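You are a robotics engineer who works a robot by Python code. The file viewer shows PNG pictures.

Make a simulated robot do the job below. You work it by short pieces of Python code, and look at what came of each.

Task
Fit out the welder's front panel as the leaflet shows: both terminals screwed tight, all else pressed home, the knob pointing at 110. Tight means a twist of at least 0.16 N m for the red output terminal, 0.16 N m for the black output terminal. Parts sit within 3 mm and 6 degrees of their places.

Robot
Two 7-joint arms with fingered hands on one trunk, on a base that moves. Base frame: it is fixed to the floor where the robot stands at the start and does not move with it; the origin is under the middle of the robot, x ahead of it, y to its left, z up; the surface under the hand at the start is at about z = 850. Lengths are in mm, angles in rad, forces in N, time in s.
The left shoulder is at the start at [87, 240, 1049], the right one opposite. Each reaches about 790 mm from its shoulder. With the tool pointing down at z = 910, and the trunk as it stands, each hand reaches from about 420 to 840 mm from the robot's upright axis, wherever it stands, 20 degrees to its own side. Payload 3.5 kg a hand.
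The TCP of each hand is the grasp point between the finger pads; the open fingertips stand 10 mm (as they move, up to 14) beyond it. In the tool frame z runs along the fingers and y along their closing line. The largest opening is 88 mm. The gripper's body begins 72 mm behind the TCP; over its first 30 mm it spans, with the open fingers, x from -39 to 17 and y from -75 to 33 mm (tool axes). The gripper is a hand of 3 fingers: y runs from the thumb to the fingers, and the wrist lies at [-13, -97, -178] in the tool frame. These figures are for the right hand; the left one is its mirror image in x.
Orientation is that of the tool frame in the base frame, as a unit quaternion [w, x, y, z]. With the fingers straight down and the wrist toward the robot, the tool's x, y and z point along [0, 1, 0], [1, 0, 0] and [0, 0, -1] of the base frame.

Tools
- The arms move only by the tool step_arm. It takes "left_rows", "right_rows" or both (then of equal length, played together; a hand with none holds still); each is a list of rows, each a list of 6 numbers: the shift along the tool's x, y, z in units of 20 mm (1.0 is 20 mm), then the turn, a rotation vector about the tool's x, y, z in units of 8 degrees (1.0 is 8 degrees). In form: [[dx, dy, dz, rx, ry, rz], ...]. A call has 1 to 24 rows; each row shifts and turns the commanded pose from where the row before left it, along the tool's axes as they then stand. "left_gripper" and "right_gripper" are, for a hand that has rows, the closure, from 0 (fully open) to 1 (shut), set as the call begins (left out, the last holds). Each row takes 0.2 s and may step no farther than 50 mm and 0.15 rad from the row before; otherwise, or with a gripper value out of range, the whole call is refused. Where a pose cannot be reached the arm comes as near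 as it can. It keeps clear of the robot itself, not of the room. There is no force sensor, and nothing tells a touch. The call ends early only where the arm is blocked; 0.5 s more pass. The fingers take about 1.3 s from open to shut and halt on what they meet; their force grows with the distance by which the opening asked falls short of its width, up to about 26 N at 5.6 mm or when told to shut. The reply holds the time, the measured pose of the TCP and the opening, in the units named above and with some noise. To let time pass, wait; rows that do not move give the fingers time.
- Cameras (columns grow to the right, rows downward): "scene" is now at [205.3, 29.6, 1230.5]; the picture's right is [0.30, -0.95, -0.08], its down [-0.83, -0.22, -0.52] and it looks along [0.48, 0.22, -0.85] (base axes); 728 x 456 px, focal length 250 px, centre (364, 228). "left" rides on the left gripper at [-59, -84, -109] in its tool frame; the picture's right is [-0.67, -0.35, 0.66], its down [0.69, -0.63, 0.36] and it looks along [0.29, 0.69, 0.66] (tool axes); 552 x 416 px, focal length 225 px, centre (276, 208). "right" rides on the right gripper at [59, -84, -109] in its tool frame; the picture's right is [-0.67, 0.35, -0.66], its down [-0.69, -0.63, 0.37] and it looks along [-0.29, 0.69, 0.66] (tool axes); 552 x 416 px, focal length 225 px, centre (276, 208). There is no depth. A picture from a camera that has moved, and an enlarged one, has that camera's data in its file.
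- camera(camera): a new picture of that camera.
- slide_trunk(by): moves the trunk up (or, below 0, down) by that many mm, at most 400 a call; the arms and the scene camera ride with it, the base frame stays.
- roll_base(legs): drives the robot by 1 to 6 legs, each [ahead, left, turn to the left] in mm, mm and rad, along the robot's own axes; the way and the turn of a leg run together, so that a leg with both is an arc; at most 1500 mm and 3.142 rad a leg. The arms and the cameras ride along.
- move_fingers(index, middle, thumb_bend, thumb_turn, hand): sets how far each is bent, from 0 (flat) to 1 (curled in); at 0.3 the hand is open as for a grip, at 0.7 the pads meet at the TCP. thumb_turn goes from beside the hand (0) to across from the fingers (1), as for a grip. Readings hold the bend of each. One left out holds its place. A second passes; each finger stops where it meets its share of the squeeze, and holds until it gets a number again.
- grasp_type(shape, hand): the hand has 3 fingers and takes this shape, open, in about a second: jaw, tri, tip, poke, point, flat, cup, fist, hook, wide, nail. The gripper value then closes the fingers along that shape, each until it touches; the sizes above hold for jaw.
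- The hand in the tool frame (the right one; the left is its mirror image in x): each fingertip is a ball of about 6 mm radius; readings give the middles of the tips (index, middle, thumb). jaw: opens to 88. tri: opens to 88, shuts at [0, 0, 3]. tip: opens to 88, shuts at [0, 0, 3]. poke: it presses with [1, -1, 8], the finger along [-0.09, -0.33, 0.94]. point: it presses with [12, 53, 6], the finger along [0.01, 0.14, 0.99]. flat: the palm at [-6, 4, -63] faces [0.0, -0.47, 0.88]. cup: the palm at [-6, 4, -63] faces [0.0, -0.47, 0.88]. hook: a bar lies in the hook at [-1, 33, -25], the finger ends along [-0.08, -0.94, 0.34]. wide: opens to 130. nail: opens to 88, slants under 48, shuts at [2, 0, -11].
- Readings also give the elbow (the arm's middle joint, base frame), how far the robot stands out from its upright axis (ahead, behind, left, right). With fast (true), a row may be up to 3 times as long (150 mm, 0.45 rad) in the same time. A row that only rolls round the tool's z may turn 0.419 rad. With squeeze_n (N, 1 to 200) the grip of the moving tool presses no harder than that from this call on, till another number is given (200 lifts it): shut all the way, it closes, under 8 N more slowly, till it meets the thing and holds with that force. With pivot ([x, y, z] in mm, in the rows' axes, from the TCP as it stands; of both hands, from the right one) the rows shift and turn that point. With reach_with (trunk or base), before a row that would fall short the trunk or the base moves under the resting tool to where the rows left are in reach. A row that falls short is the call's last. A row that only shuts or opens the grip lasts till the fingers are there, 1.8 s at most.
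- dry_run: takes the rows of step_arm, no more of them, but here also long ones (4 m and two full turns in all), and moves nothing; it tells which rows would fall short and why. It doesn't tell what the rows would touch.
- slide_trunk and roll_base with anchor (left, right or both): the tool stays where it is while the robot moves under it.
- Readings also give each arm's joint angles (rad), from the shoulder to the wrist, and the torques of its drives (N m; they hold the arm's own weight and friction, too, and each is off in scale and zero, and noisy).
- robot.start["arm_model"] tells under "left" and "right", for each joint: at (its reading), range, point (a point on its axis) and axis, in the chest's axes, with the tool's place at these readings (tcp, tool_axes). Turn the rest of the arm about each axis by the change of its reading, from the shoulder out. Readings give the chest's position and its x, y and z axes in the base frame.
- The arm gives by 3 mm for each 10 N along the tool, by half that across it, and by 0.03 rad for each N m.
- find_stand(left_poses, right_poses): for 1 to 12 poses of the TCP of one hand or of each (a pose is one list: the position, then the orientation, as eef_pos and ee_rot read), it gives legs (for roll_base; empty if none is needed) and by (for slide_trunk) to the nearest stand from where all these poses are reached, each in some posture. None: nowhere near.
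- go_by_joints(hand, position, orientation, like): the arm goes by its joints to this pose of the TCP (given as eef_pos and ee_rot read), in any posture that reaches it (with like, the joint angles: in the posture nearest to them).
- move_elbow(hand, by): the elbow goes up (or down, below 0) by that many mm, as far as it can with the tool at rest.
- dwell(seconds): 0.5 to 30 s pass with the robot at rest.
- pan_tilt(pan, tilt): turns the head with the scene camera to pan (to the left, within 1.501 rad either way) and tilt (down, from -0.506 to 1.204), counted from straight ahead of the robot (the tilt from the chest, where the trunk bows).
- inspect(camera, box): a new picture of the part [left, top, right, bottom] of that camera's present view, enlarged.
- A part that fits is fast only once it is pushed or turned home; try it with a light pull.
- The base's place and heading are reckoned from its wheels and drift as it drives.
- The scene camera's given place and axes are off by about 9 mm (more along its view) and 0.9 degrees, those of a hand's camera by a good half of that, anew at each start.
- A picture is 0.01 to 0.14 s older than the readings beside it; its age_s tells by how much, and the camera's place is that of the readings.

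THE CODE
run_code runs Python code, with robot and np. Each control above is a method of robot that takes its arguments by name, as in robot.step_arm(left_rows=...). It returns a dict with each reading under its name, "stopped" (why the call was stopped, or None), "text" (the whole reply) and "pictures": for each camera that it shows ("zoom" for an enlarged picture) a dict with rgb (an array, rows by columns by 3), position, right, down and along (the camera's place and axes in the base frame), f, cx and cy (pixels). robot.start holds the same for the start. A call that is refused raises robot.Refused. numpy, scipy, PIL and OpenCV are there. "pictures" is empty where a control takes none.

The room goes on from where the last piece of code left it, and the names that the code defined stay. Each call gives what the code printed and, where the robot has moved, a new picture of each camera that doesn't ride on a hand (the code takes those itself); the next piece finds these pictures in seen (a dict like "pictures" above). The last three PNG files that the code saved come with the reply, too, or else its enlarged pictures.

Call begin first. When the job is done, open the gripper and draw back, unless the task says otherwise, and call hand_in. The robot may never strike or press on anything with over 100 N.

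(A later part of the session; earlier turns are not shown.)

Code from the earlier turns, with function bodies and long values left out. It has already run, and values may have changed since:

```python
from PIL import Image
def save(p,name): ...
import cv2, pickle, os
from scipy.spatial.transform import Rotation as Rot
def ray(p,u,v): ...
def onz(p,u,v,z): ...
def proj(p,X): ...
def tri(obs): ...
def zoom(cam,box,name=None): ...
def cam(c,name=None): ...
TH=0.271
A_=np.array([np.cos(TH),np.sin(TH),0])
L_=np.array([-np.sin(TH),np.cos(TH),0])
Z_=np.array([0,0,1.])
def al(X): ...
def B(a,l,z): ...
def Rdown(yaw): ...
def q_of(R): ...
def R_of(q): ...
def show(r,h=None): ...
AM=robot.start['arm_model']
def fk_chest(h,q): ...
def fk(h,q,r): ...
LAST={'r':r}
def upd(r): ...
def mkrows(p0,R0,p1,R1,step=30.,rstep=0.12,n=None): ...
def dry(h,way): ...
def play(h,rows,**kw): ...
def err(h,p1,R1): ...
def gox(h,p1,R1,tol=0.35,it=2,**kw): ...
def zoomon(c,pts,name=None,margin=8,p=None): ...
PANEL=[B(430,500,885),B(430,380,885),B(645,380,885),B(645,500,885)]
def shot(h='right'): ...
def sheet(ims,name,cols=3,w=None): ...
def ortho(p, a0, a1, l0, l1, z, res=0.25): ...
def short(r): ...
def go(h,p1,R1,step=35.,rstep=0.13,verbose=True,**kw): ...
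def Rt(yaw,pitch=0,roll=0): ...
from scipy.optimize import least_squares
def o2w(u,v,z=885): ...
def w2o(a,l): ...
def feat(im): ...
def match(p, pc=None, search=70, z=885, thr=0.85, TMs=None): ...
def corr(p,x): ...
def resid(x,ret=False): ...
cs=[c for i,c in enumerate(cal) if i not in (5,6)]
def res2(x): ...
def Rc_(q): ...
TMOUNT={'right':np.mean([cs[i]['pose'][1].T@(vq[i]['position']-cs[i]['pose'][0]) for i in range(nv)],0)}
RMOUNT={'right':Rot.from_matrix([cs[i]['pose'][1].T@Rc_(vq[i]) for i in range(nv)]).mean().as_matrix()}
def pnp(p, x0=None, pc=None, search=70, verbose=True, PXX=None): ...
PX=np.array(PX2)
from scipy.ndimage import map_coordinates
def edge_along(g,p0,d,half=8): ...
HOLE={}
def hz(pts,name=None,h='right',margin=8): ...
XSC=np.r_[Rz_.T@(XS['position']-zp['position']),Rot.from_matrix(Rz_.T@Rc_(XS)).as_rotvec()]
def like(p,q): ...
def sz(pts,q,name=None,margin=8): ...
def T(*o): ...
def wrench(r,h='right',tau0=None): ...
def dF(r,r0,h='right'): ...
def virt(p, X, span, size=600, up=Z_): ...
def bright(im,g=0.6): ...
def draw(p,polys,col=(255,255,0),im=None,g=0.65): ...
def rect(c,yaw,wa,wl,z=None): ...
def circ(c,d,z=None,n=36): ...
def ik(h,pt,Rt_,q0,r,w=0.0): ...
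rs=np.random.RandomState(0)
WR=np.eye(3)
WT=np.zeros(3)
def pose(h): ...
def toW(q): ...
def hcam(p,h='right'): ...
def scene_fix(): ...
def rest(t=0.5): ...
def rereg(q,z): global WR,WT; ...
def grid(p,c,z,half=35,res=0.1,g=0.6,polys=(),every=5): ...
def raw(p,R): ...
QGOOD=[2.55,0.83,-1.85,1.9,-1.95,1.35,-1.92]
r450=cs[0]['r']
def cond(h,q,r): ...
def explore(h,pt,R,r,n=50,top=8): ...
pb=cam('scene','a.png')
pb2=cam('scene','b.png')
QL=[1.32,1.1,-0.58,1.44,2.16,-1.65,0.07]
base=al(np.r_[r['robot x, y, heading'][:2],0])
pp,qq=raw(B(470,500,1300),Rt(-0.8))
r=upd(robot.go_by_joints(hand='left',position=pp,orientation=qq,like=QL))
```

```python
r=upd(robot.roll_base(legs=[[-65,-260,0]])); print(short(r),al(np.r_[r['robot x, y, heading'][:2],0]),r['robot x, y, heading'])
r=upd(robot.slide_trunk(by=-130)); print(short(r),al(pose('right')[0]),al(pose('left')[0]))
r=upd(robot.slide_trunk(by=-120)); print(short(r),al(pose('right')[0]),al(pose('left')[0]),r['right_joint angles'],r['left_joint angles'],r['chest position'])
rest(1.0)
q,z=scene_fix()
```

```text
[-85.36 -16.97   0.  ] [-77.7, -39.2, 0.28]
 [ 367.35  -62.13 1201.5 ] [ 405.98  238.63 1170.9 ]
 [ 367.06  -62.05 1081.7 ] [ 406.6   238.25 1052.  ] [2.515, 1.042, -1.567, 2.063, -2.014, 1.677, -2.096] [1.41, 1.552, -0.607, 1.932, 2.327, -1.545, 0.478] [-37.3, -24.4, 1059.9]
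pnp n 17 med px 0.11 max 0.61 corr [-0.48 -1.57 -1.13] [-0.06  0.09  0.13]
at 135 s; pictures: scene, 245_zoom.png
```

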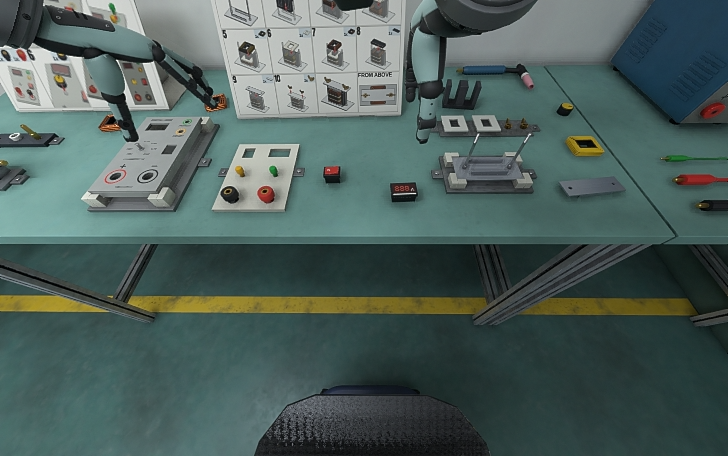

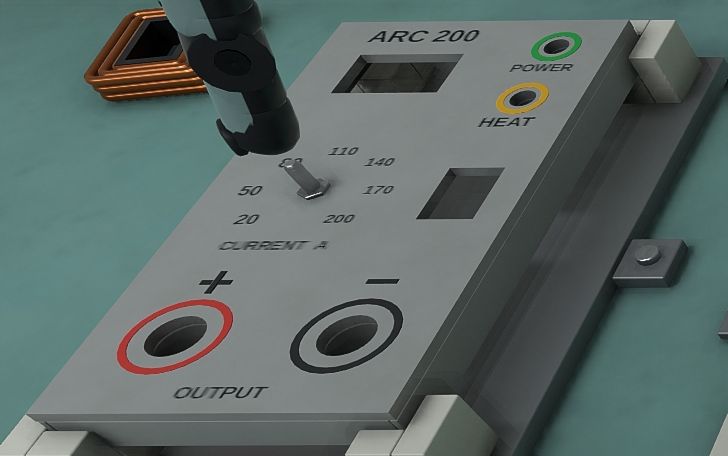

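```python
rereg(q,z)
def health(h,r=None):
    r=r or LAST['r']; q=np.array(r[h+'_joint angles']); rng=np.array(AM[h]['range'])
    return cond(h,q,r),min((q-rng[:,0]).min(),(rng[:,1]-q).min())
class Halt(Exception): pass
def play(h,rows,chunk=24,**kw):
    r=None
    for i in range(0,len(rows),chunk):
        r=upd(robot.step_arm(**{h+'_rows':rows[i:i+chunk]},**{(h+'_gripper' if k=='grip' else k):v for k,v in kw.items()}))
        if r['stopped'] or 'out of reach' in r['text']: raise Halt(str(r['stopped'])+short(r))
        c,m=health(h,r)
        if c<0.10 and i+chunk<len(rows): raise Halt('posture %.2f %.2f %s'%(c,m,r[h+'_joint angles']))
    return r
def go(h,p1,R1,step=25.,rstep=0.11,verbose=True,chunk=6,**kw):
    p,R=pose(h); r=play(h,mkrows(p,R,np.array(p1,float),R1,step,rstep),chunk=chunk,**kw)
    if verbose: print('go',al(pose(h)[0]),'err',*err(h,p1,R1),'w',r[h+'_width'],'t',r['time'],'cond %.2f margin %.2f'%health(h),short(r).replace(h+" joints allow a turn about the tool's z of",'roll'))
    return r
qs=q
p=sz([B(440,-80,870)],qs,'a.png',margin=25); ms=p
print(al(onz(seen['scene'],403,189,875)))
r=go('right',B(470,-90,960),Rt(0))
rest()
m4=hz([B(440,-75,875)],'b.png',margin=55)
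Image.fromarray(grid(m4,[440,-75],874.7,40,0.125)).save('c.png')
```

```text
rereg yaw -0.15725658082686536 shift at panel [ 1.96 -0.68  0.  ]
[430.33 -84.48 875.  ]
go [470.87 -88.84 959.6 ] err [ 0.87  1.16 -0.4 ] [-0.18 -0.14 -0.2 ] w 57.4 t 138.1 cond 0.39 margin 0.60 roll: [5.236, -0.698]
at 139 s; pictures: scene, a.png, b.png, c.png
```

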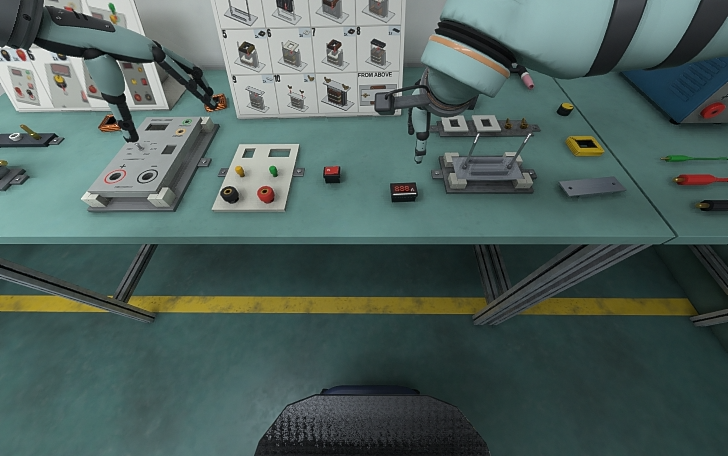

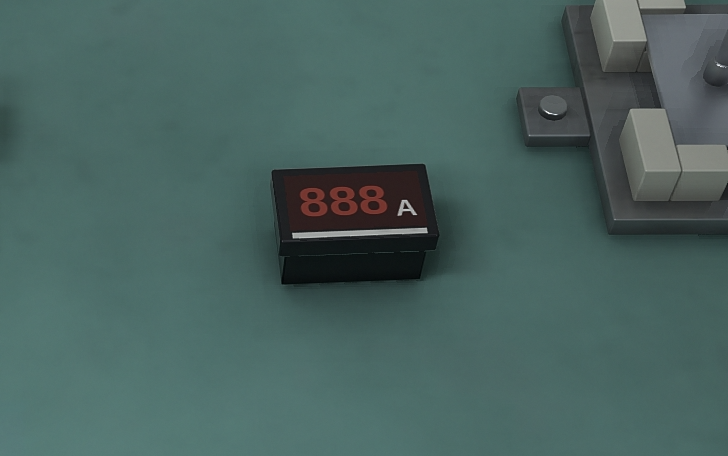

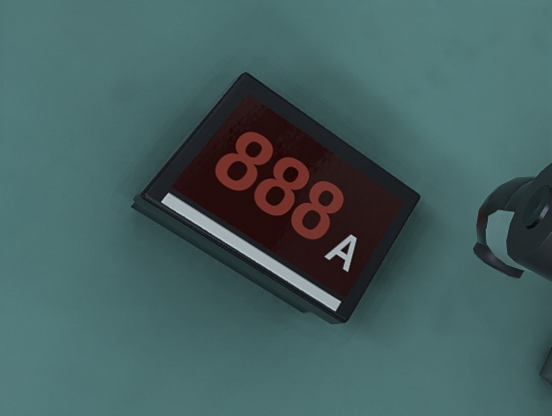

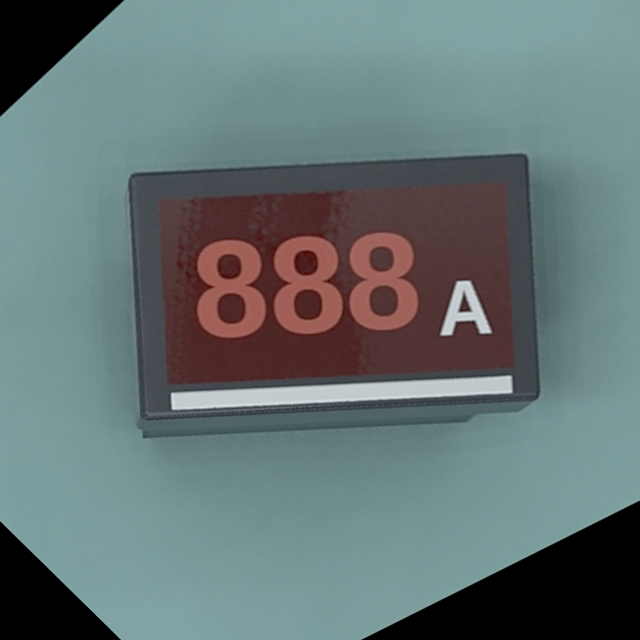

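```python
MC=np.array([444.3,-76.8,874.7]); MY=np.radians(2.95)
def frame(c,yaw):
    ea=np.cos(yaw)*A_+np.sin(yaw)*L_; el=-np.sin(yaw)*A_+np.cos(yaw)*L_
    return B(*c),np.stack([ea,el,Z_],1)
def chan(p,ch):
    im=np.asarray(p['rgb']).astype('float32')
    return im[...,0] if ch=='r' else (im[...,1] if ch=='g' else im.mean(2))
def sample(p,g,X):
    uv=proj(p,X); return map_coordinates(g,[uv[:,1]-.5,uv[:,0]-.5],order=1,mode='nearest')
def mktemp(p,o,R,wa,wl,ch='r',res=0.1):
    xs=np.arange(-wa/2,wa/2,res); ys=np.arange(-wl/2,wl/2,res); XX,YY=np.meshgrid(xs,ys,indexing='ij')
    P=np.stack([XX,YY,0*XX],-1)
    return dict(P=P,v=sample(p,chan(p,ch),P.reshape(-1,3)@R.T+o).reshape(XX.shape).astype('float32'),ch=ch,res=res)
def fitT(T_,pics,o,R,dof=(0,1,5),sig=(1.0,0.4,0.15),masks=None,verbose=True):
    dof=list(dof); P=T_['P']; x=np.zeros(len(dof))
    def mk(x):
        y=np.zeros(6); y[dof]=x; return o+al_inv(y[:3]),Rot.from_rotvec(al_inv(y[3:])).as_matrix()@R
    gs=[chan(p,T_['ch']) for p in pics]
    for s in sig:
        tb=cv2.GaussianBlur(T_['v'],(0,0),s/T_['res']); st=max(2,int(s/T_['res']))
        def f(x):
            o2,R2=mk(x); out=[]
            for k,(p,g) in enumerate(zip(pics,gs)):
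                v=sample(p,g,P.reshape(-1,3)@R2.T+o2).reshape(tb.shape).astype('float64')
                v=cv2.GaussianBlur(v,(0,0),s/T_['res'])[::st,::st]; t=tb[::st,::st]
                m=np.ones(t.shape,bool) if masks is None or masks[k] is None else masks[k](P[::st,::st,0],P[::st,::st,1])
                v=v[m];t=t[m]; out.append((v-v.mean())/v.std()-(t-t.mean())/t.std())
            return np.concatenate(out)
        sc=np.array([1,1,1,.03,.03,.03])[dof]
        so=least_squares(lambda u:f((u-10)*sc),x/sc+10,loss='soft_l1',f_scale=0.2,diff_step=2e-3,max_nfev=15); x=(so.x-10)*sc
    o2,R2=mk(x)
    if verbose: print('fit',al(o2),'rot',np.degrees(al(Rot.from_matrix(R2@frame([0,0,0],0)[1].T).as_rotvec())),'rms %.2f'%np.sqrt(np.mean(so.fun**2)))
    return o2,R2
def al_inv(v): return B(*v)
TMET=mktemp(m4,*frame(MC,MY),29.5,48)
r=gox('right',B(MC[0],MC[1],900),Rt(MY),step=12)
rest()
m5=hz([B(*MC)],'b.png',margin=55)
Image.fromarray(grid(m5,MC,874.7,35,0.125,polys=[rect(MC,MY,30.4,49.6)])).save('c.png')
```

```text
go [445.04 -76.16 899.  ] err [ 0.74  0.64 -1.  ] [-0.21  0.27  0.04] w 57.4 t 141.1
at 142 s; pictures: scene, b.png, c.png
```

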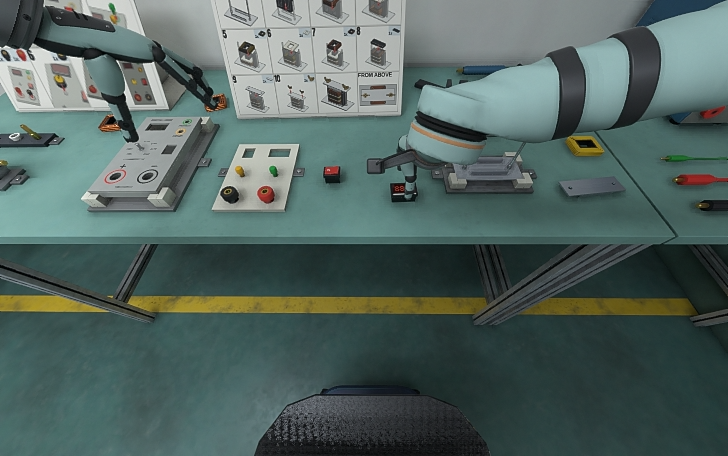

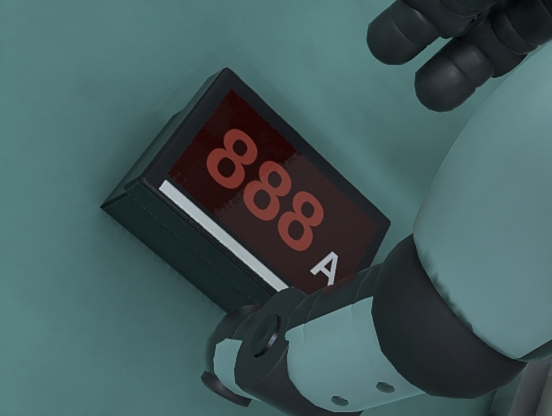

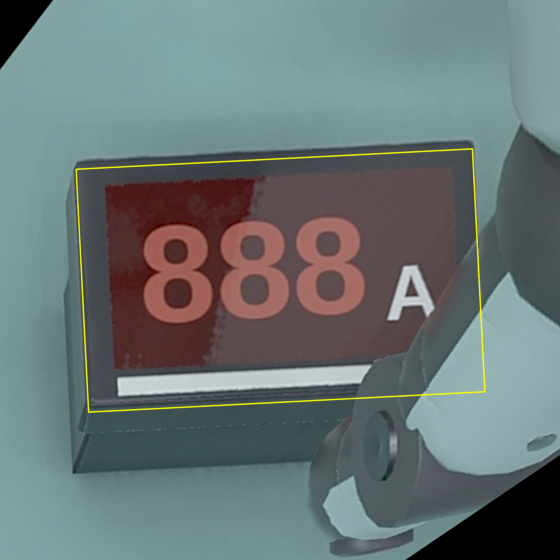

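```python
r=go('right',B(445.2,-76,875.2),Rt(MY),step=8)
r=play('right',[[0]*6],grip=1.0,squeeze_n=18)
r=rest(); print(r['right_width'],r['right_fingertips'],r['right_bend'],al(pose('right')[0]))
m6=hz([B(*MC)],'b.png',margin=60)
Image.fromarray(grid(m6,MC,874.7,35,0.125,polys=[rect(MC,MY,30.4,49.6)])).save('c.png')
qs,_=scene_fix(); p=sz([B(*MC)],qs,'a.png',margin=25)
```

```text
go [445.33 -75.52 873.9 ] err [ 0.13  0.48 -1.3 ] [ 0.12 -0.34  0.04] w 57.4 t 142.6 cond 0.37 margin 0.38 roll: [5.585, -0.873]
22.7 [[6.1, 15.6, 3.5], [-8.2, 17.0, 2.6], [0.3, -21.3, 2.8]] [0.61, 0.6, 0.57, 1.0] [445.11 -75.56 874.  ]
pnp n 17 med px 0.12 max 0.62 corr [-0.05 -0.92 -1.59] [-0.06  0.01 -0.  ]
at 145 s; pictures: scene, b.png, c.png, a.png
```

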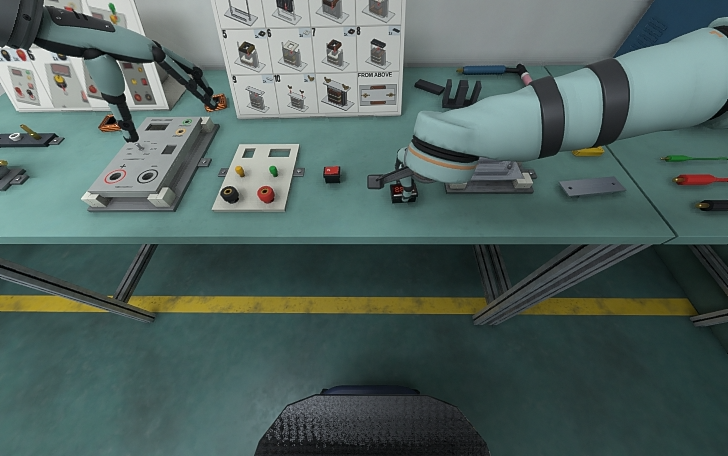

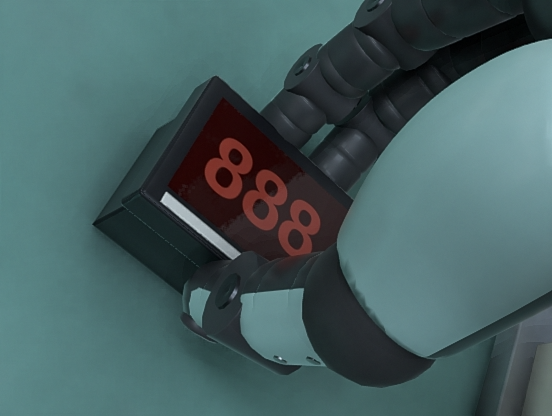

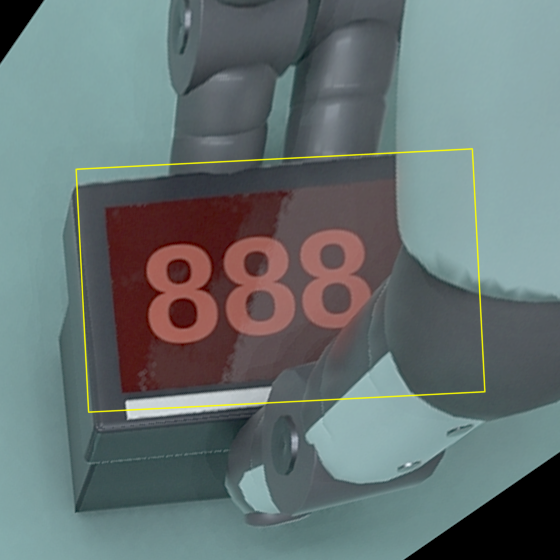

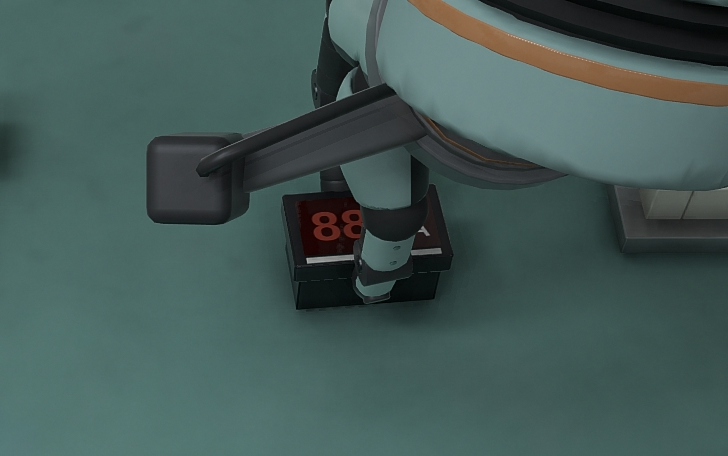

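```python
r=play('right',[[0,0,-0.4,0,0,0]]*3+[[0,0,-1,0,0,0]]*4); r=rest()
print(r['right_width'],r['right_fingertips'],al(pose('right')[0]))
pe,Re=pose('right')
m7=hz([pe],'b.png',margin=60)
mask=lambda x,y:(y>-8)&(x>-11)|(y>8)
o,R=frame(al(pe)+[-2.8,-1.3,0.7],MY+0.04)
o,R=fitT(TMET,[m7],o,R,dof=range(6),masks=[mask])
print('in tool',Re.T@(o-pe))
def box(o,R,wa,wl,z0,z1):
    c=[(1,1),(1,-1),(-1,-1),(-1,1)]
    top=[o+R@np.array([i*wa/2,j*wl/2,z1]) for i,j in c]; bot=[o+R@np.array([i*wa/2,j*wl/2,z0]) for i,j in c]
    return [top,bot]+[[t,b] for t,b in zip(top,bot)]
def meter_wire(o,R): return box(o,R,30.4,49.6,-7,0)+box(o,R,26,45,-24.5,-7)
Image.fromarray(draw(m7,meter_wire(o,R))).save('c.png')
MET_T=(Re.T@(o-pe),Re.T@R)
```

```text
22.5 [[5.4, 16.8, 2.4], [-8.8, 16.6, 3.1], [0.5, -20.7, 3.7]] [444.72 -77.32 978.8 ]
fit [443.32 -77.73 980.1 ] rot [-1.84  0.28  1.27] rms 0.16
in tool [-0.34 -1.41 -1.31]
at 148 s; pictures: scene, b.png, c.png
```

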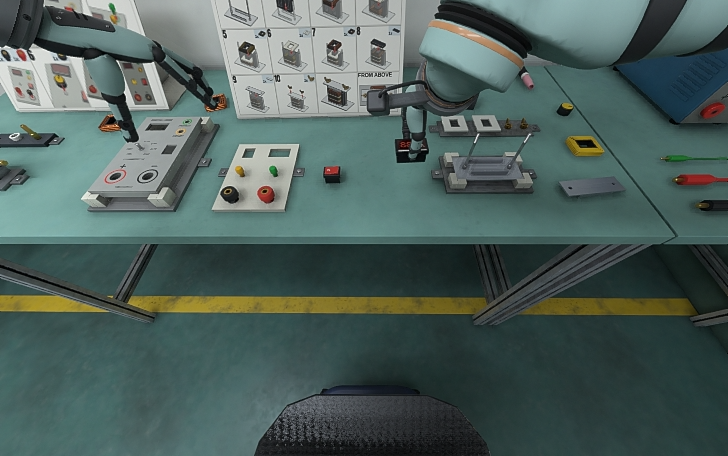

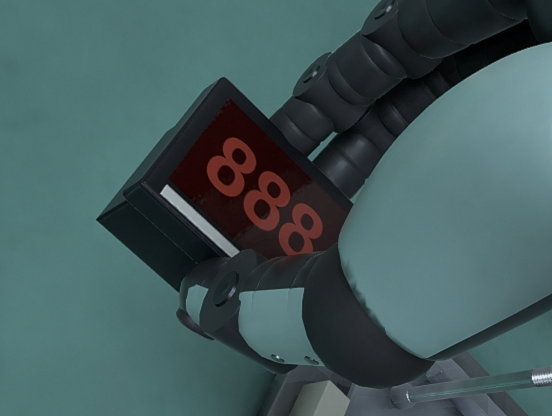

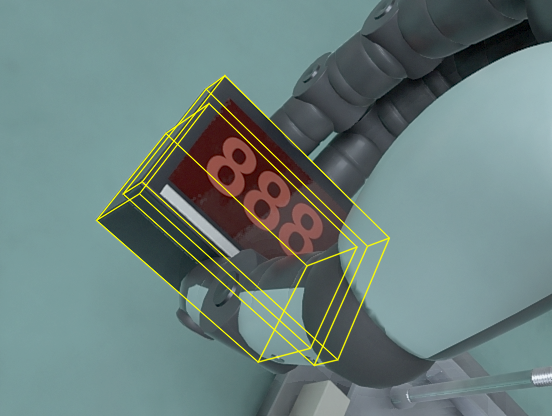

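```python
def base_al():
    x,y,h=LAST['r']['robot x, y, heading']; p=WR@np.array([x,y,0])+WT
    return al(p)[:2],h+Rot.from_matrix(WR).as_rotvec()[2]-TH
def drive(a,l):
    (a0,l0),h=base_al(); d=np.array([a-a0,l-l0]); c,s=np.cos(h),np.sin(h)
    r=upd(robot.roll_base(legs=[[float(c*d[0]+s*d[1]),float(-s*d[0]+c*d[1]),0.]])); 
    if r['stopped']: print('STOP',r['stopped'])
    rest(1.0); print('base',*base_al(),short(r))
drive(-40,450)
r=go('left',B(540,700,1000),Rt(-1.0))
r=go('left',B(590,680,950),Rt(-1.0))
rest()
zl=hz(PANEL,'a.png',h='left'); ql=pnp(zl); rereg(ql,zl)
print(al(pose('right')[0]))
```

```text
base [-42.96 451.74] 0.0015712693095703556 
go [ 539.6   702.14 1000.8 ] err [-0.4   2.14  0.8 ] [-0.28  0.31 -0.17] w 87.9 t 153.2 cond 0.35 margin 0.56 roll: [0.698, -2.793]
go [593.2  682.58 950.6 ] err [3.2  2.58 0.6 ] [ 0.37 -0.18 -0.01] w 87.9 t 155.1 cond 0.33 margin 0.72 roll: [1.047, -2.793]
pnp n 15 med px 0.03 max 0.51 corr [ 3.2  -4.33 -1.87] [0.11 0.1  0.07]
rereg yaw -0.15925063886284402 shift at panel [-5.28 -3.52  0.  ]
[486.55 382.51 978.1 ]
at 156 s; pictures: scene, a.png
```

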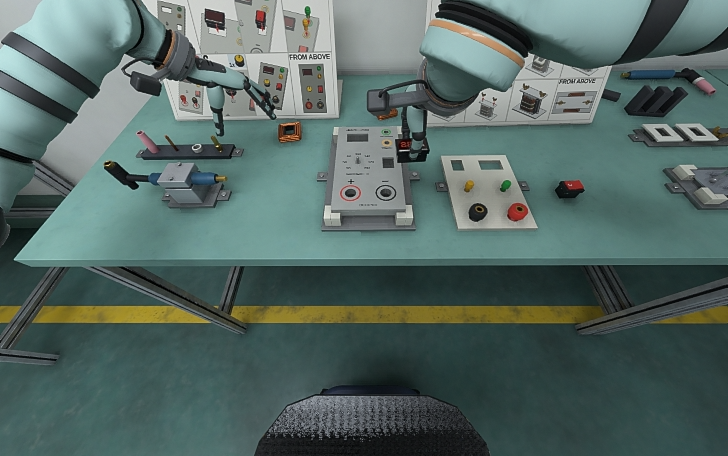

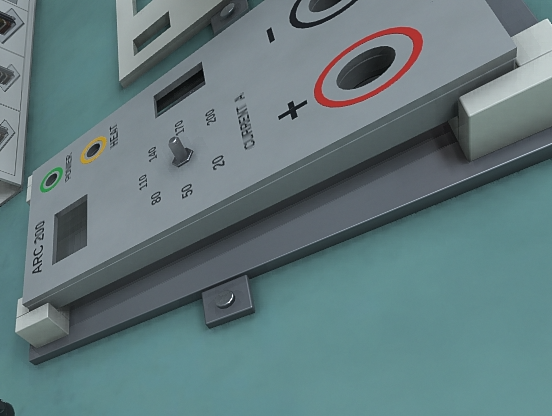

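```python
r=go('left',B(590,670,955),Rt(-1.1,-0.35))
PY=0.003
def tool_for(o,R,PT):
    Rt_=R@PT[1].T; return o-Rt_@PT[0],Rt_
def true_tool(q,h='right'):
    R=Rc_(q)@RMOUNT[h].T; return q['position']-R@TMOUNT[h],R
oT,RT=frame([*HOLE['m'][:2],891+24.5+25],PY)
r=go('right',*tool_for(oT,RT,MET_T))
oT,RT=frame([*HOLE['m'][:2],891+24.5+8],PY)
r=go('right',*tool_for(oT,RT,MET_T),step=8)
rest()
full=hcam(cam('right','a.png')); qr=pnp(full)
zl=hz(PANEL,h='left'); ql=pnp(zl)
def lz(X,ql,margin=30):
    p=like(cam('left'),ql); return like(zoomon('left',[X],None,margin,p=p),ql)
vl=lz(oT-15*Z_,ql)
Image.fromarray(virt(vl,oT-15*Z_,90)['rgb']).save('b.png')
```

```text
go [587.6  667.12 955.3 ] err [-2.4  -2.88  0.3 ] [-0.   -0.02  0.16] w 87.9 t 157.3 cond 0.32 margin 0.62 roll: [1.047, -2.443]
go [620.49 474.68 939.3 ] err [-0.36  1.36  0.08] [0.02 0.14 0.3 ] w 21.9 t 159.8 cond 0.28 margin 0.73 roll: [0.873, -0.524]
go [619.76 473.22 922.1 ] err [-1.09 -0.1  -0.12] [-0.13 -0.4  -0.28] w 21.9 t 161.3 cond 0.28 margin 0.70 roll: [0.873, -0.524]
pnp n 8 med px 0.03 max 0.19 corr [-1.11 -0.46 -0.97] [0.09 0.18 0.02]
pnp n 13 med px 0.04 max 0.65 corr [-0.7   0.14 -0.62] [-0.08  0.05  0.11]
at 162 s; pictures: scene, a.png, b.png
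```

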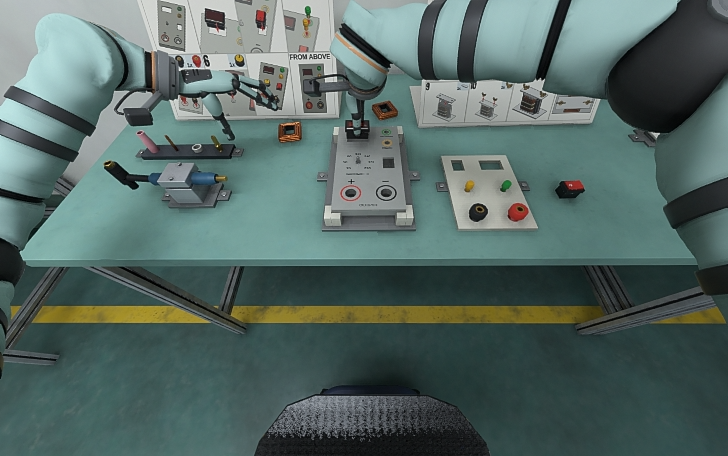

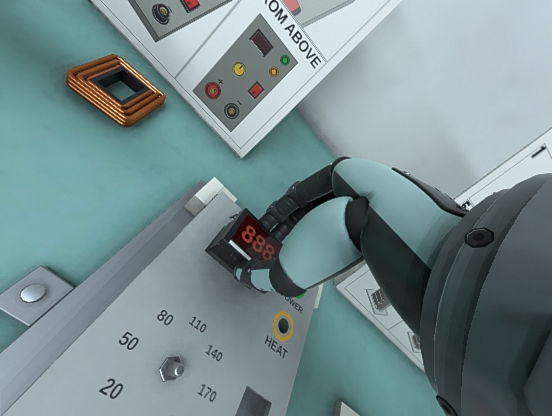

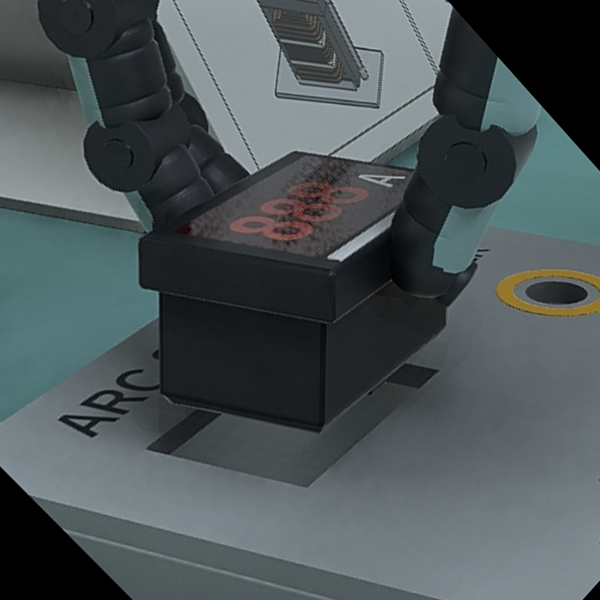

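```python
def zq(c,X,q,margin=30):
    p=like(cam(c),q); return like(zoomon(c,[X],None,margin,p=p),q)
def reg(c,verbose=False):
    if c=='scene':
        p=toW(corr(cam('scene'),XSC)); z=toW(corr(zoomon('scene',PANEL,p=p),XSC))
    else:
        p=hcam(cam(c),c); uv=proj(p,PX); H,W=p['rgb'].shape[:2]
        ok=(uv[:,0]>0)&(uv[:,0]<W)&(uv[:,1]>0)&(uv[:,1]<H)
        z=hcam(zoomon(c,PX[ok],None,25,p=p),c)
    q=pnp(z,verbose=verbose)
    if q is None: raise Halt('no pnp '+c)
    return q
def look_meter(g=0.6):
    global MET_T
    qr=reg('right',True); ql=reg('left',True); pt,Rtl=true_tool(qr)
    o=pt+Rtl@MET_T[0]; R=Rtl@MET_T[1]
    vr=zq('right',o-5*Z_,qr,55); vl=zq('left',o-15*Z_,ql,36)
    o,R=fitT(TMET,[vr],o,R,dof=range(6),masks=[mask])
    o2,R2=fitT(TMET,[vr,vl],o,R,dof=range(6),masks=[mask,lambda x,y:(x>-9)|(y>12)],sig=(0.6,0.3))
    MET_T=(Rtl.T@(o2-pt),Rtl.T@R2)
    ims=[]
    for v in (vr,vl):
        w=virt(v,o2-14*Z_,75,size=700); im=draw(w,meter_wire(o2,R2),g=g); draw(w,[rect(HOLE['m'],PY,26.7,45.7)],(0,255,255),im); ims.append(im)
    sheet(ims,'a.png')
    print('bottom centre - hole',al(o2-24.5*R2[:,2])-HOLE['m'])
    return o2,R2,pt,Rtl
o,R,pt,Rtl=look_meter()
```

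```text
pnp n 8 med px 0.06 max 0.43 corr [-1.09 -0.38 -1.03] [0.12 0.17 0.03]
pnp n 13 med px 0.05 max 0.62 corr [-0.66  0.14 -0.61] [-0.08  0.04  0.11]
fit [618.09 472.34 923.09] rot [ 2.18 -0.19  1.81] rms 0.22
fit [617.32 472.76 924.17] rot [2.56 0.68 2.32] rms 0.48
bottom centre - hole [-2.43  0.96  8.7 ]
at 162 s; pictures: a.png
```

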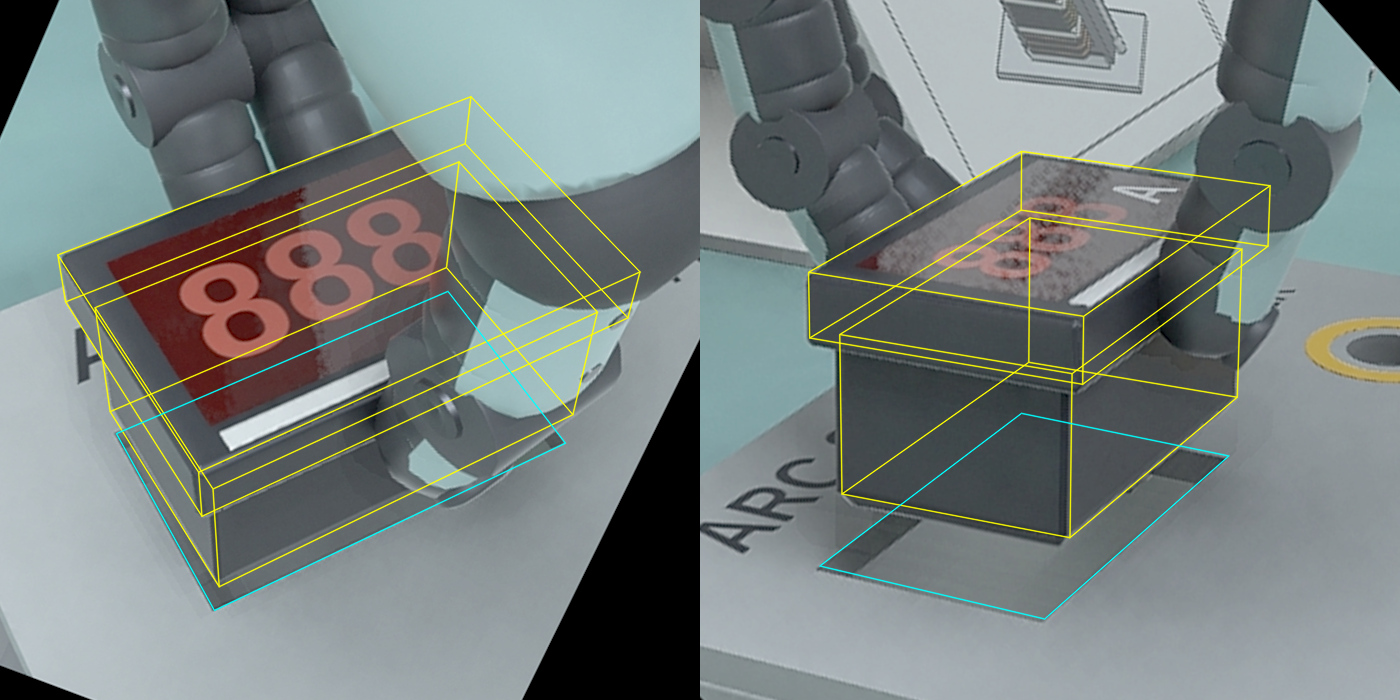

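```python
def meter_wire(o,R): return box(o,R,30.4,49.6,-8,0)+box(o,R,26,45,-25,-8)
def relmove(h,pt,Rtl,p1,R1,step=5,rstep=0.04,**kw):
    return play(h,mkrows(pt,Rtl,p1,R1,step,rstep),**kw)
oT,RT=frame([*HOLE['m'][:2],891+26+2.5],PY)
r=relmove('right',pt,Rtl,*tool_for(oT,RT,MET_T)); r=rest(); print(r['right_width'],r['right_fingertips'])
o,R,pt,Rtl=look_meter()
```

```text
22.0 [[4.3, 17.1, 3.3], [-9.8, 16.8, 3.5], [0.5, -20.3, 2.9]]
pnp n 8 med px 0.11 max 0.55 corr [-1.22  0.97 -2.32] [0.28 0.21 0.2 ]
pnp n 13 med px 0.04 max 0.65 corr [-0.71  0.14 -0.62] [-0.08  0.05  0.11]
fit [619.69 472.23 920.29] rot [-1.2  -0.78 -0.44] rms 0.23
fit [619.22 472.46 920.87] rot [-1.15 -0.04 -0.26] rms 0.37
bottom centre - hole [-0.21 -0.92  5.37]
at 163 s; pictures: scene, a.png
```

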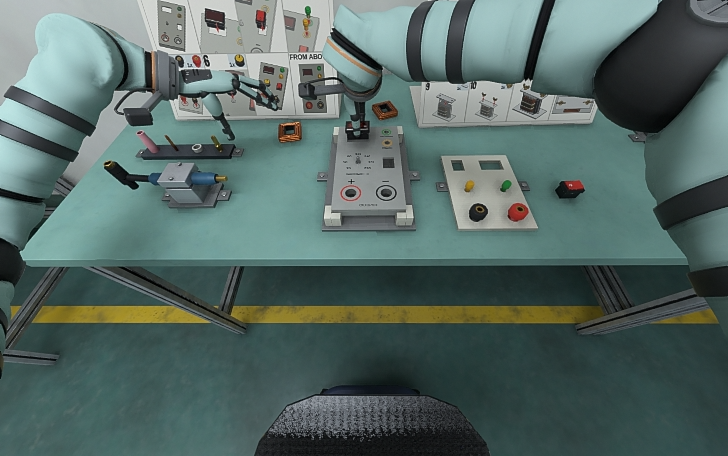

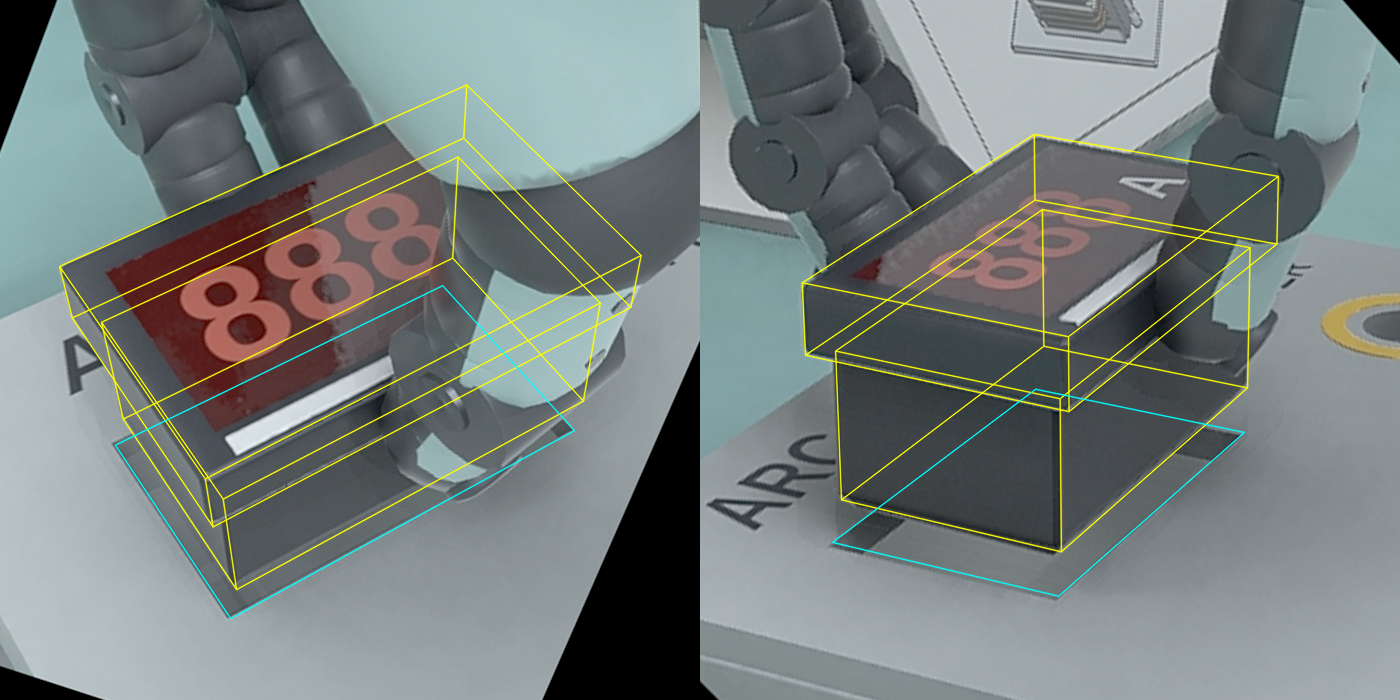

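```python
oT,RT=frame([*HOLE['m'][:2]+[0,0.15],891+26+0.5],PY)
r=relmove('right',pt,Rtl,*tool_for(oT,RT,MET_T)); r=rest(); print(r['right_width'],r['right_fingertips'])
o,R,pt,Rtl=look_meter()
```

```text
22.0 [[4.3, 17.1, 3.3], [-9.8, 16.8, 3.5], [0.5, -20.3, 2.9]]
pnp n 7 med px 0.05 max 0.33 corr [-2.09  0.23 -1.21] [0.13 0.23 0.11]
pnp n 13 med px 0.05 max 0.65 corr [-0.71  0.13 -0.61] [-0.08  0.04  0.1 ]
fit [619.88 472.65 916.21] rot [-1.16 -0.77 -0.71] rms 0.22
fit [619.11 473.11 917.28] rot [-0.73 -0.16 -0.28] rms 0.36
bottom centre - hole [-0.26 -0.09  1.78]
at 164 s; pictures: scene, a.png
```

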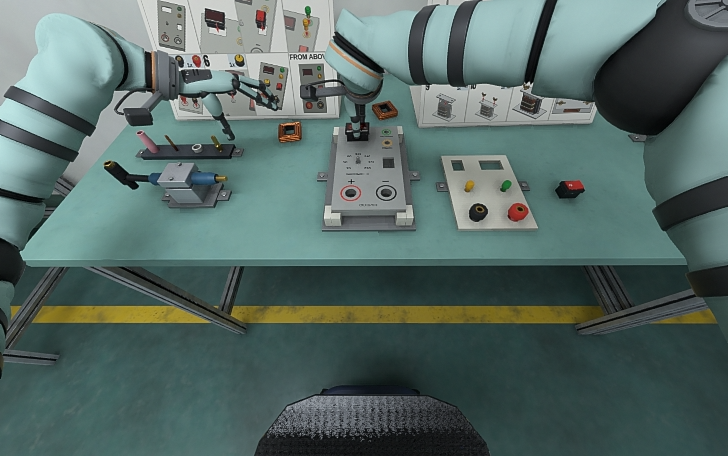

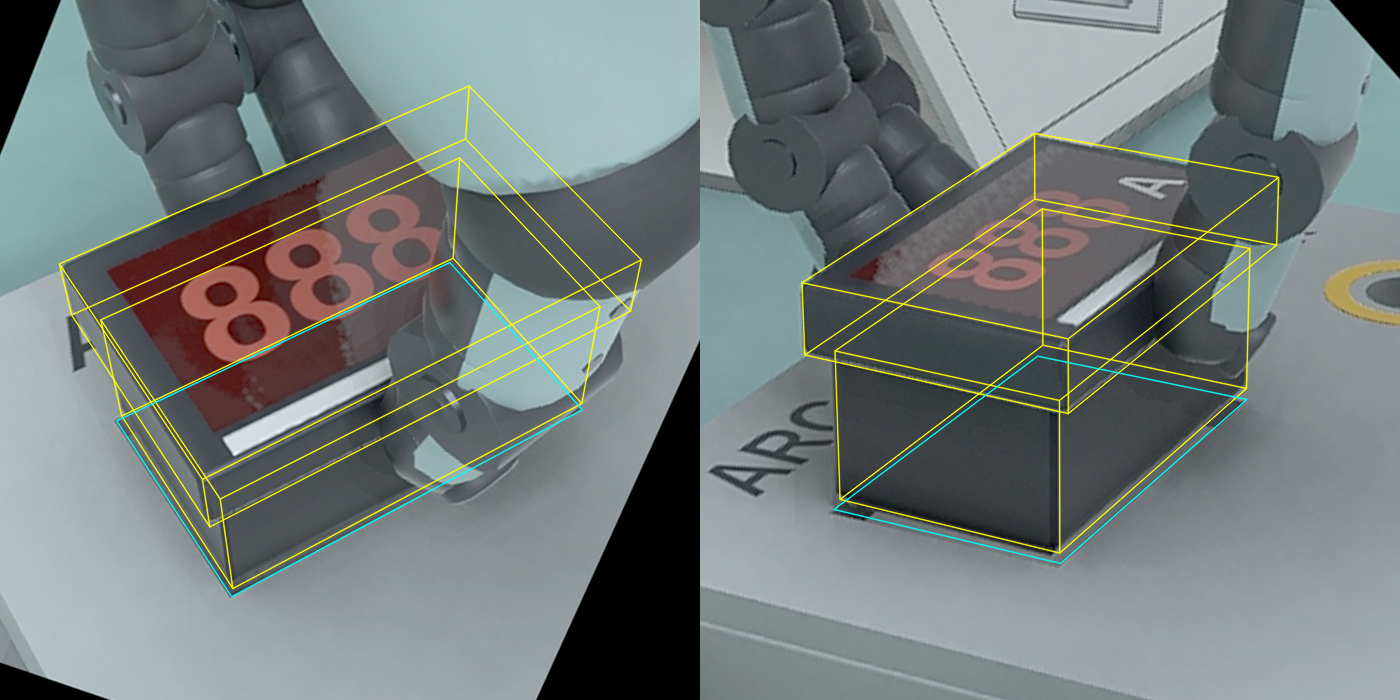

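```python
def wmove(d,h='right',n=1,**kw):
    # shift in table axes (a,l,z)
    R=pose(h)[1]; v=R.T@B(*d)/20/n
    return play(h,[[float(v[0]),float(v[1]),float(v[2]),0,0,0]]*n,**kw)
def descend(total,step=1.5,fmax=6,h='right',r0=None,verbose=True):
    z0=pose(h)[0][2]; d=0
    while d<total-1e-6:
        s=min(step,total-d); r=wmove([0,0,-s],h); d+=s
        if r0 is None: r0=r
        F=dF(r,r0,h)
        if verbose: print('d %.1f moved %.1f'%(d,z0-pose(h)[0][2]),al(pose(h)[0]),'F',F,'w',r[h+'_width'])
        if F[2]>fmax: break
    return r,r0
r,r0=descend(13.5,r0=LAST['r'])
rest(); o,R,pt,Rtl=look_meter()
```

```text
d 1.5 moved 2.8 [622.17 472.54 913.7 ] F [0.6  0.34 0.22] w 22.0
d 3.0 moved 3.5 [622.36 473.94 913.  ] F [0.58 0.69 0.44] w 22.1
d 4.5 moved 3.9 [622.51 474.1  912.6 ] F [-0.48  0.84  2.09] w 22.1
d 6.0 moved 7.0 [622.63 474.17 909.5 ] F [ 1.23  0.66 -0.73] w 22.2
d 7.5 moved 9.2 [623.99 474.2  907.3 ] F [ 0.08 -0.04  0.02] w 22.2
d 9.0 moved 9.5 [623.66 473.05 907.  ] F [-1.13 -0.35  0.9 ] w 22.4
d 10.5 moved 11.6 [622.83 472.66 904.9 ] F [0.16 0.38 0.45] w 22.4
d 12.0 moved 12.7 [623.24 473.38 903.8 ] F [-0.96 -0.35  1.01] w 22.4
d 13.5 moved 14.0 [623.32 472.94 902.5 ] F [0.16 0.08 0.45] w 22.4
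pnp n 6 med px 0.04 max 0.35 corr [-2.    0.75 -1.7 ] [0.35 0.33 0.18]
pnp n 13 med px 0.04 max 0.67 corr [-1.14  0.71 -0.48] [-0.07  0.06  0.1 ]
fit [619.97 472.93 903.69] rot [-1.35 -1.06  0.65] rms 0.21
fit [619.31 473.26 904.47] rot [-0.97 -0.36  0.83] rms 0.31
bottom centre - hole [  0.02  -0.05 -11.02]
at 169 s; pictures: scene, a.png
```

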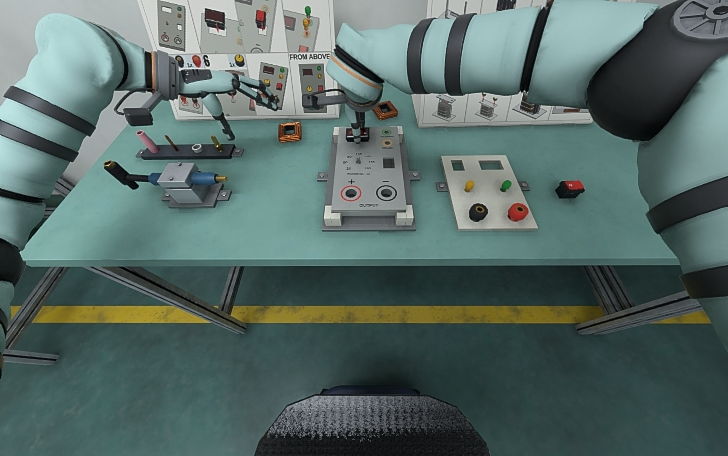

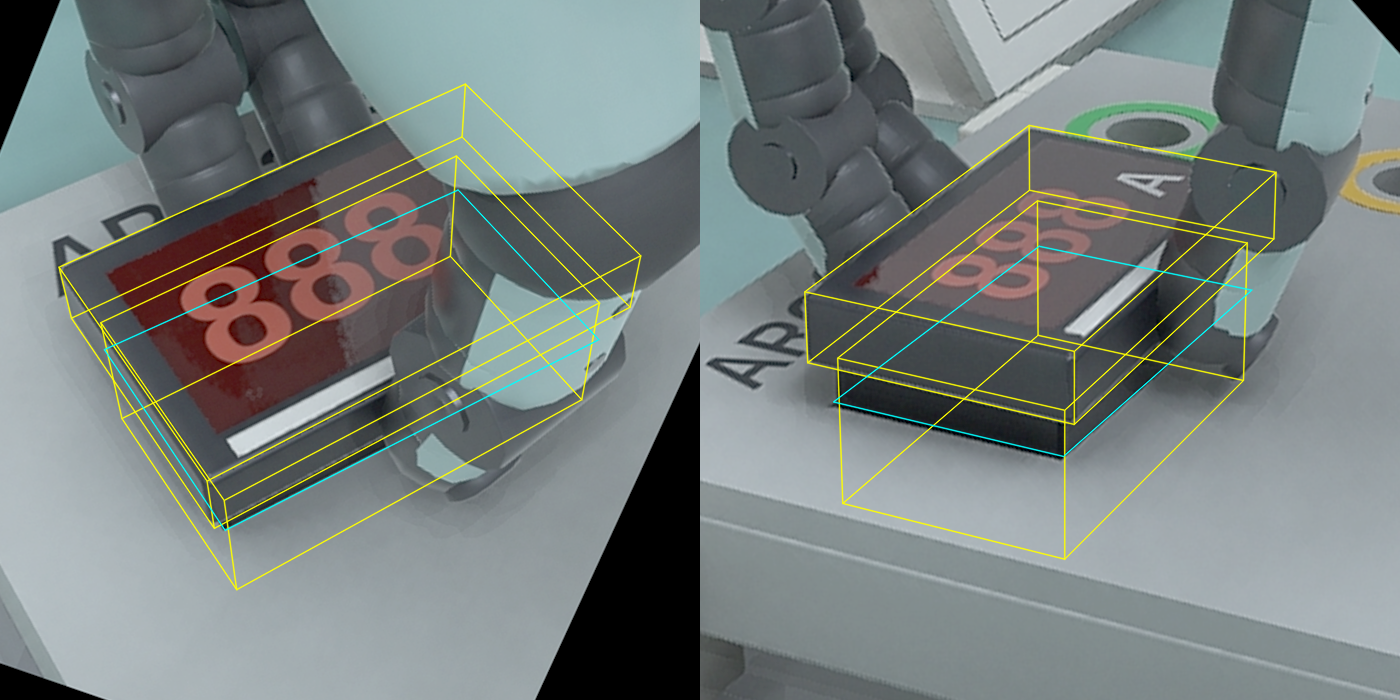

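```python
r,r0=descend(3,r0=r0,fmax=4)
r=play('right',[[0]*6],grip=0.5); print(r['right_width'])
r=wmove([0,0,45],n=3)
r=upd(robot.grasp_type(shape='poke',hand='right')); print(r['right_fingertips'],r['right_width'],r['right_bend'],short(r))
rest()
ql=reg('left'); vl=zq('left',B(*HOLE['m'])+20*Z_,ql,50)
Image.fromarray(bright(virt(vl,B(*HOLE['m'])+25*Z_,120,700)['rgb'])).save('a.png')
```

```text
d 1.5 moved 2.7 [622.72 473.   899.8 ] F [-0.59 -0.45  0.76] w 22.4
d 3.0 moved 3.2 [622.96 473.14 899.3 ] F [-1.16 -0.95  3.81] w 22.4
45.5
[[1.7, 4.2, 2.5], [-7.9, -2.7, -37.0], [9.7, 2.0, -31.7]] 0.4 [0.7, 0.91, 1.0, 0.93]
at 175 s; pictures: scene, a.png
```

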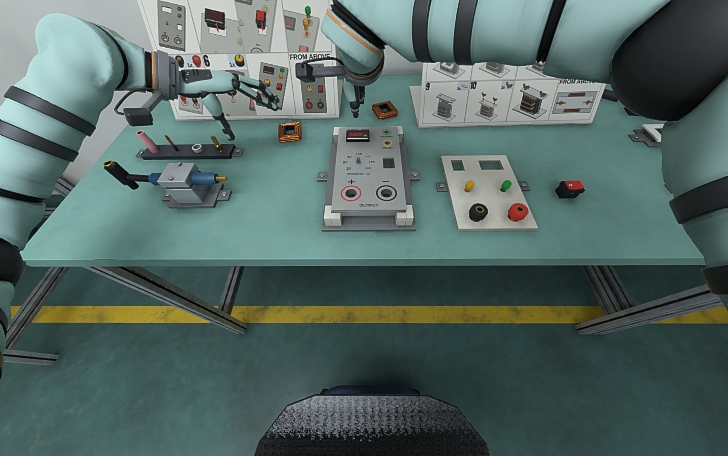

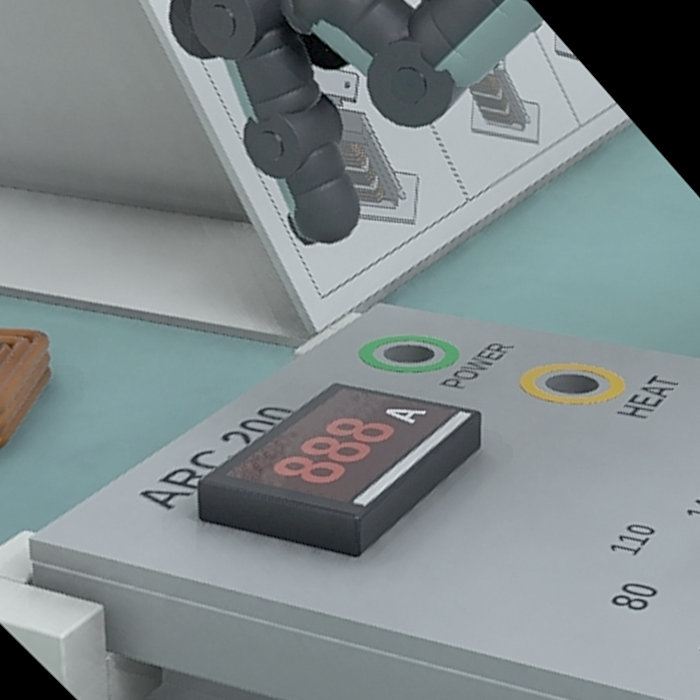

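```python
def meter_state(name='a.png'):
    ql=reg('left'); qs=reg('scene'); c=B(*HOLE['m'])+8*Z_
    vl=zq('left',c,ql,36); vs=zq('scene',c,qs,20)
    o,R=frame([*HOLE['m'][:2],900],PY)
    o,R=fitT(TMET,[vl,vs],o,R,dof=range(6),sig=(1,0.5,0.3))
    ims=[]
    for v in (vl,vs):
        w=virt(v,c,75,size=700); im=bright(w['rgb']).copy(); ims.append(im)
    sheet(ims,name); return o,R
o,R=meter_state('b.png')
def tip(h='right',i=0):
    p,R=pose(h); return p+R@np.array(LAST['r'][h+'_fingertips'][i])
Rp=Rt(0); tp=np.array(LAST['r']['right_fingertips'][0])
r=gox('right',B(*HOLE['m'][:2],901+6+5)-Rp@tp,Rp,step=10); print(al(tip()))
r=wmove([0,0,-1]); r0=r
def press(total,fmax,r0,step=1.5):
    z0=tip()[2]; d=0
    while d<total-1e-6:
        r=wmove([0,0,-step]); d+=step; F=dF(r,r0)
        print('d %.1f tip'%d,al(tip()),'tcp z',pose('right')[0][2],'F',F,r['right_fingertips'][0])
        if F[2]>fmax: break
    return d
d=press(15,18,r0)
```

```text
fit [619.94 473.56 898.89] rot [0.36 0.52 0.88] rms 0.22
go [619.62 470.87 914.7 ] err [ 1.27 -0.32 -0.5 ] [-0.05  0.25 -0.2 ] w 0.4 t 177.0
[619.81 472.37 912.3 ]
d 1.5 tip [620.18 473.31 910.5 ] tcp z 912.8999999999999 F [ 0.07  0.05 -0.13] [1.5, 0.2, 2.4]
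d 3.0 tip [619.12 473.61 911.  ] tcp z 913.3999999999999 F [-0.02 -0.19 -0.08] [1.5, 0.2, 2.4]
d 4.5 tip [618.18 472.53 906.9 ] tcp z 909.2999999999998 F [ 0.08 -0.18 -0.07] [1.5, 0.2, 2.4]
d 6.0 tip [619.75 472.92 906.3 ] tcp z 908.6999999999999 F [ 0.17  0.03 -0.25] [1.5, 0.2, 2.4]
d 7.5 tip [618.65 473.44 905.1 ] tcp z 907.4999999999999 F [ 1.15  0.41 -0.03] [1.5, 0.2, 2.4]
d 9.0 tip [618.97 473.45 905.  ] tcp z 907.3999999999999 F [ 0.14 -0.47  1.38] [1.5, 0.2, 2.4]
d 10.5 tip [617.6  471.57 903.91] tcp z 906.4999999999999 F [ 2.51 -0.93  4.04] [2.0, -0.4, 2.6]
d 12.0 tip [618.29 472.99 903.9 ] tcp z 906.5999999999999 F [ 3.15 -2.02  6.77] [1.9, -1.7, 2.7]
d 13.5 tip [619.13 473.74 904.21] tcp z 906.7999999999998 F [ 2.52 -2.91 12.02] [2.5, -0.7, 2.6]
d 15.0 tip [618.44 473.13 904.8 ] tcp z 906.4999999999999 F [ 1.79 -3.51 13.1 ] [1.9, -1.8, 1.7]
at 183 s; pictures: scene, b.png
```

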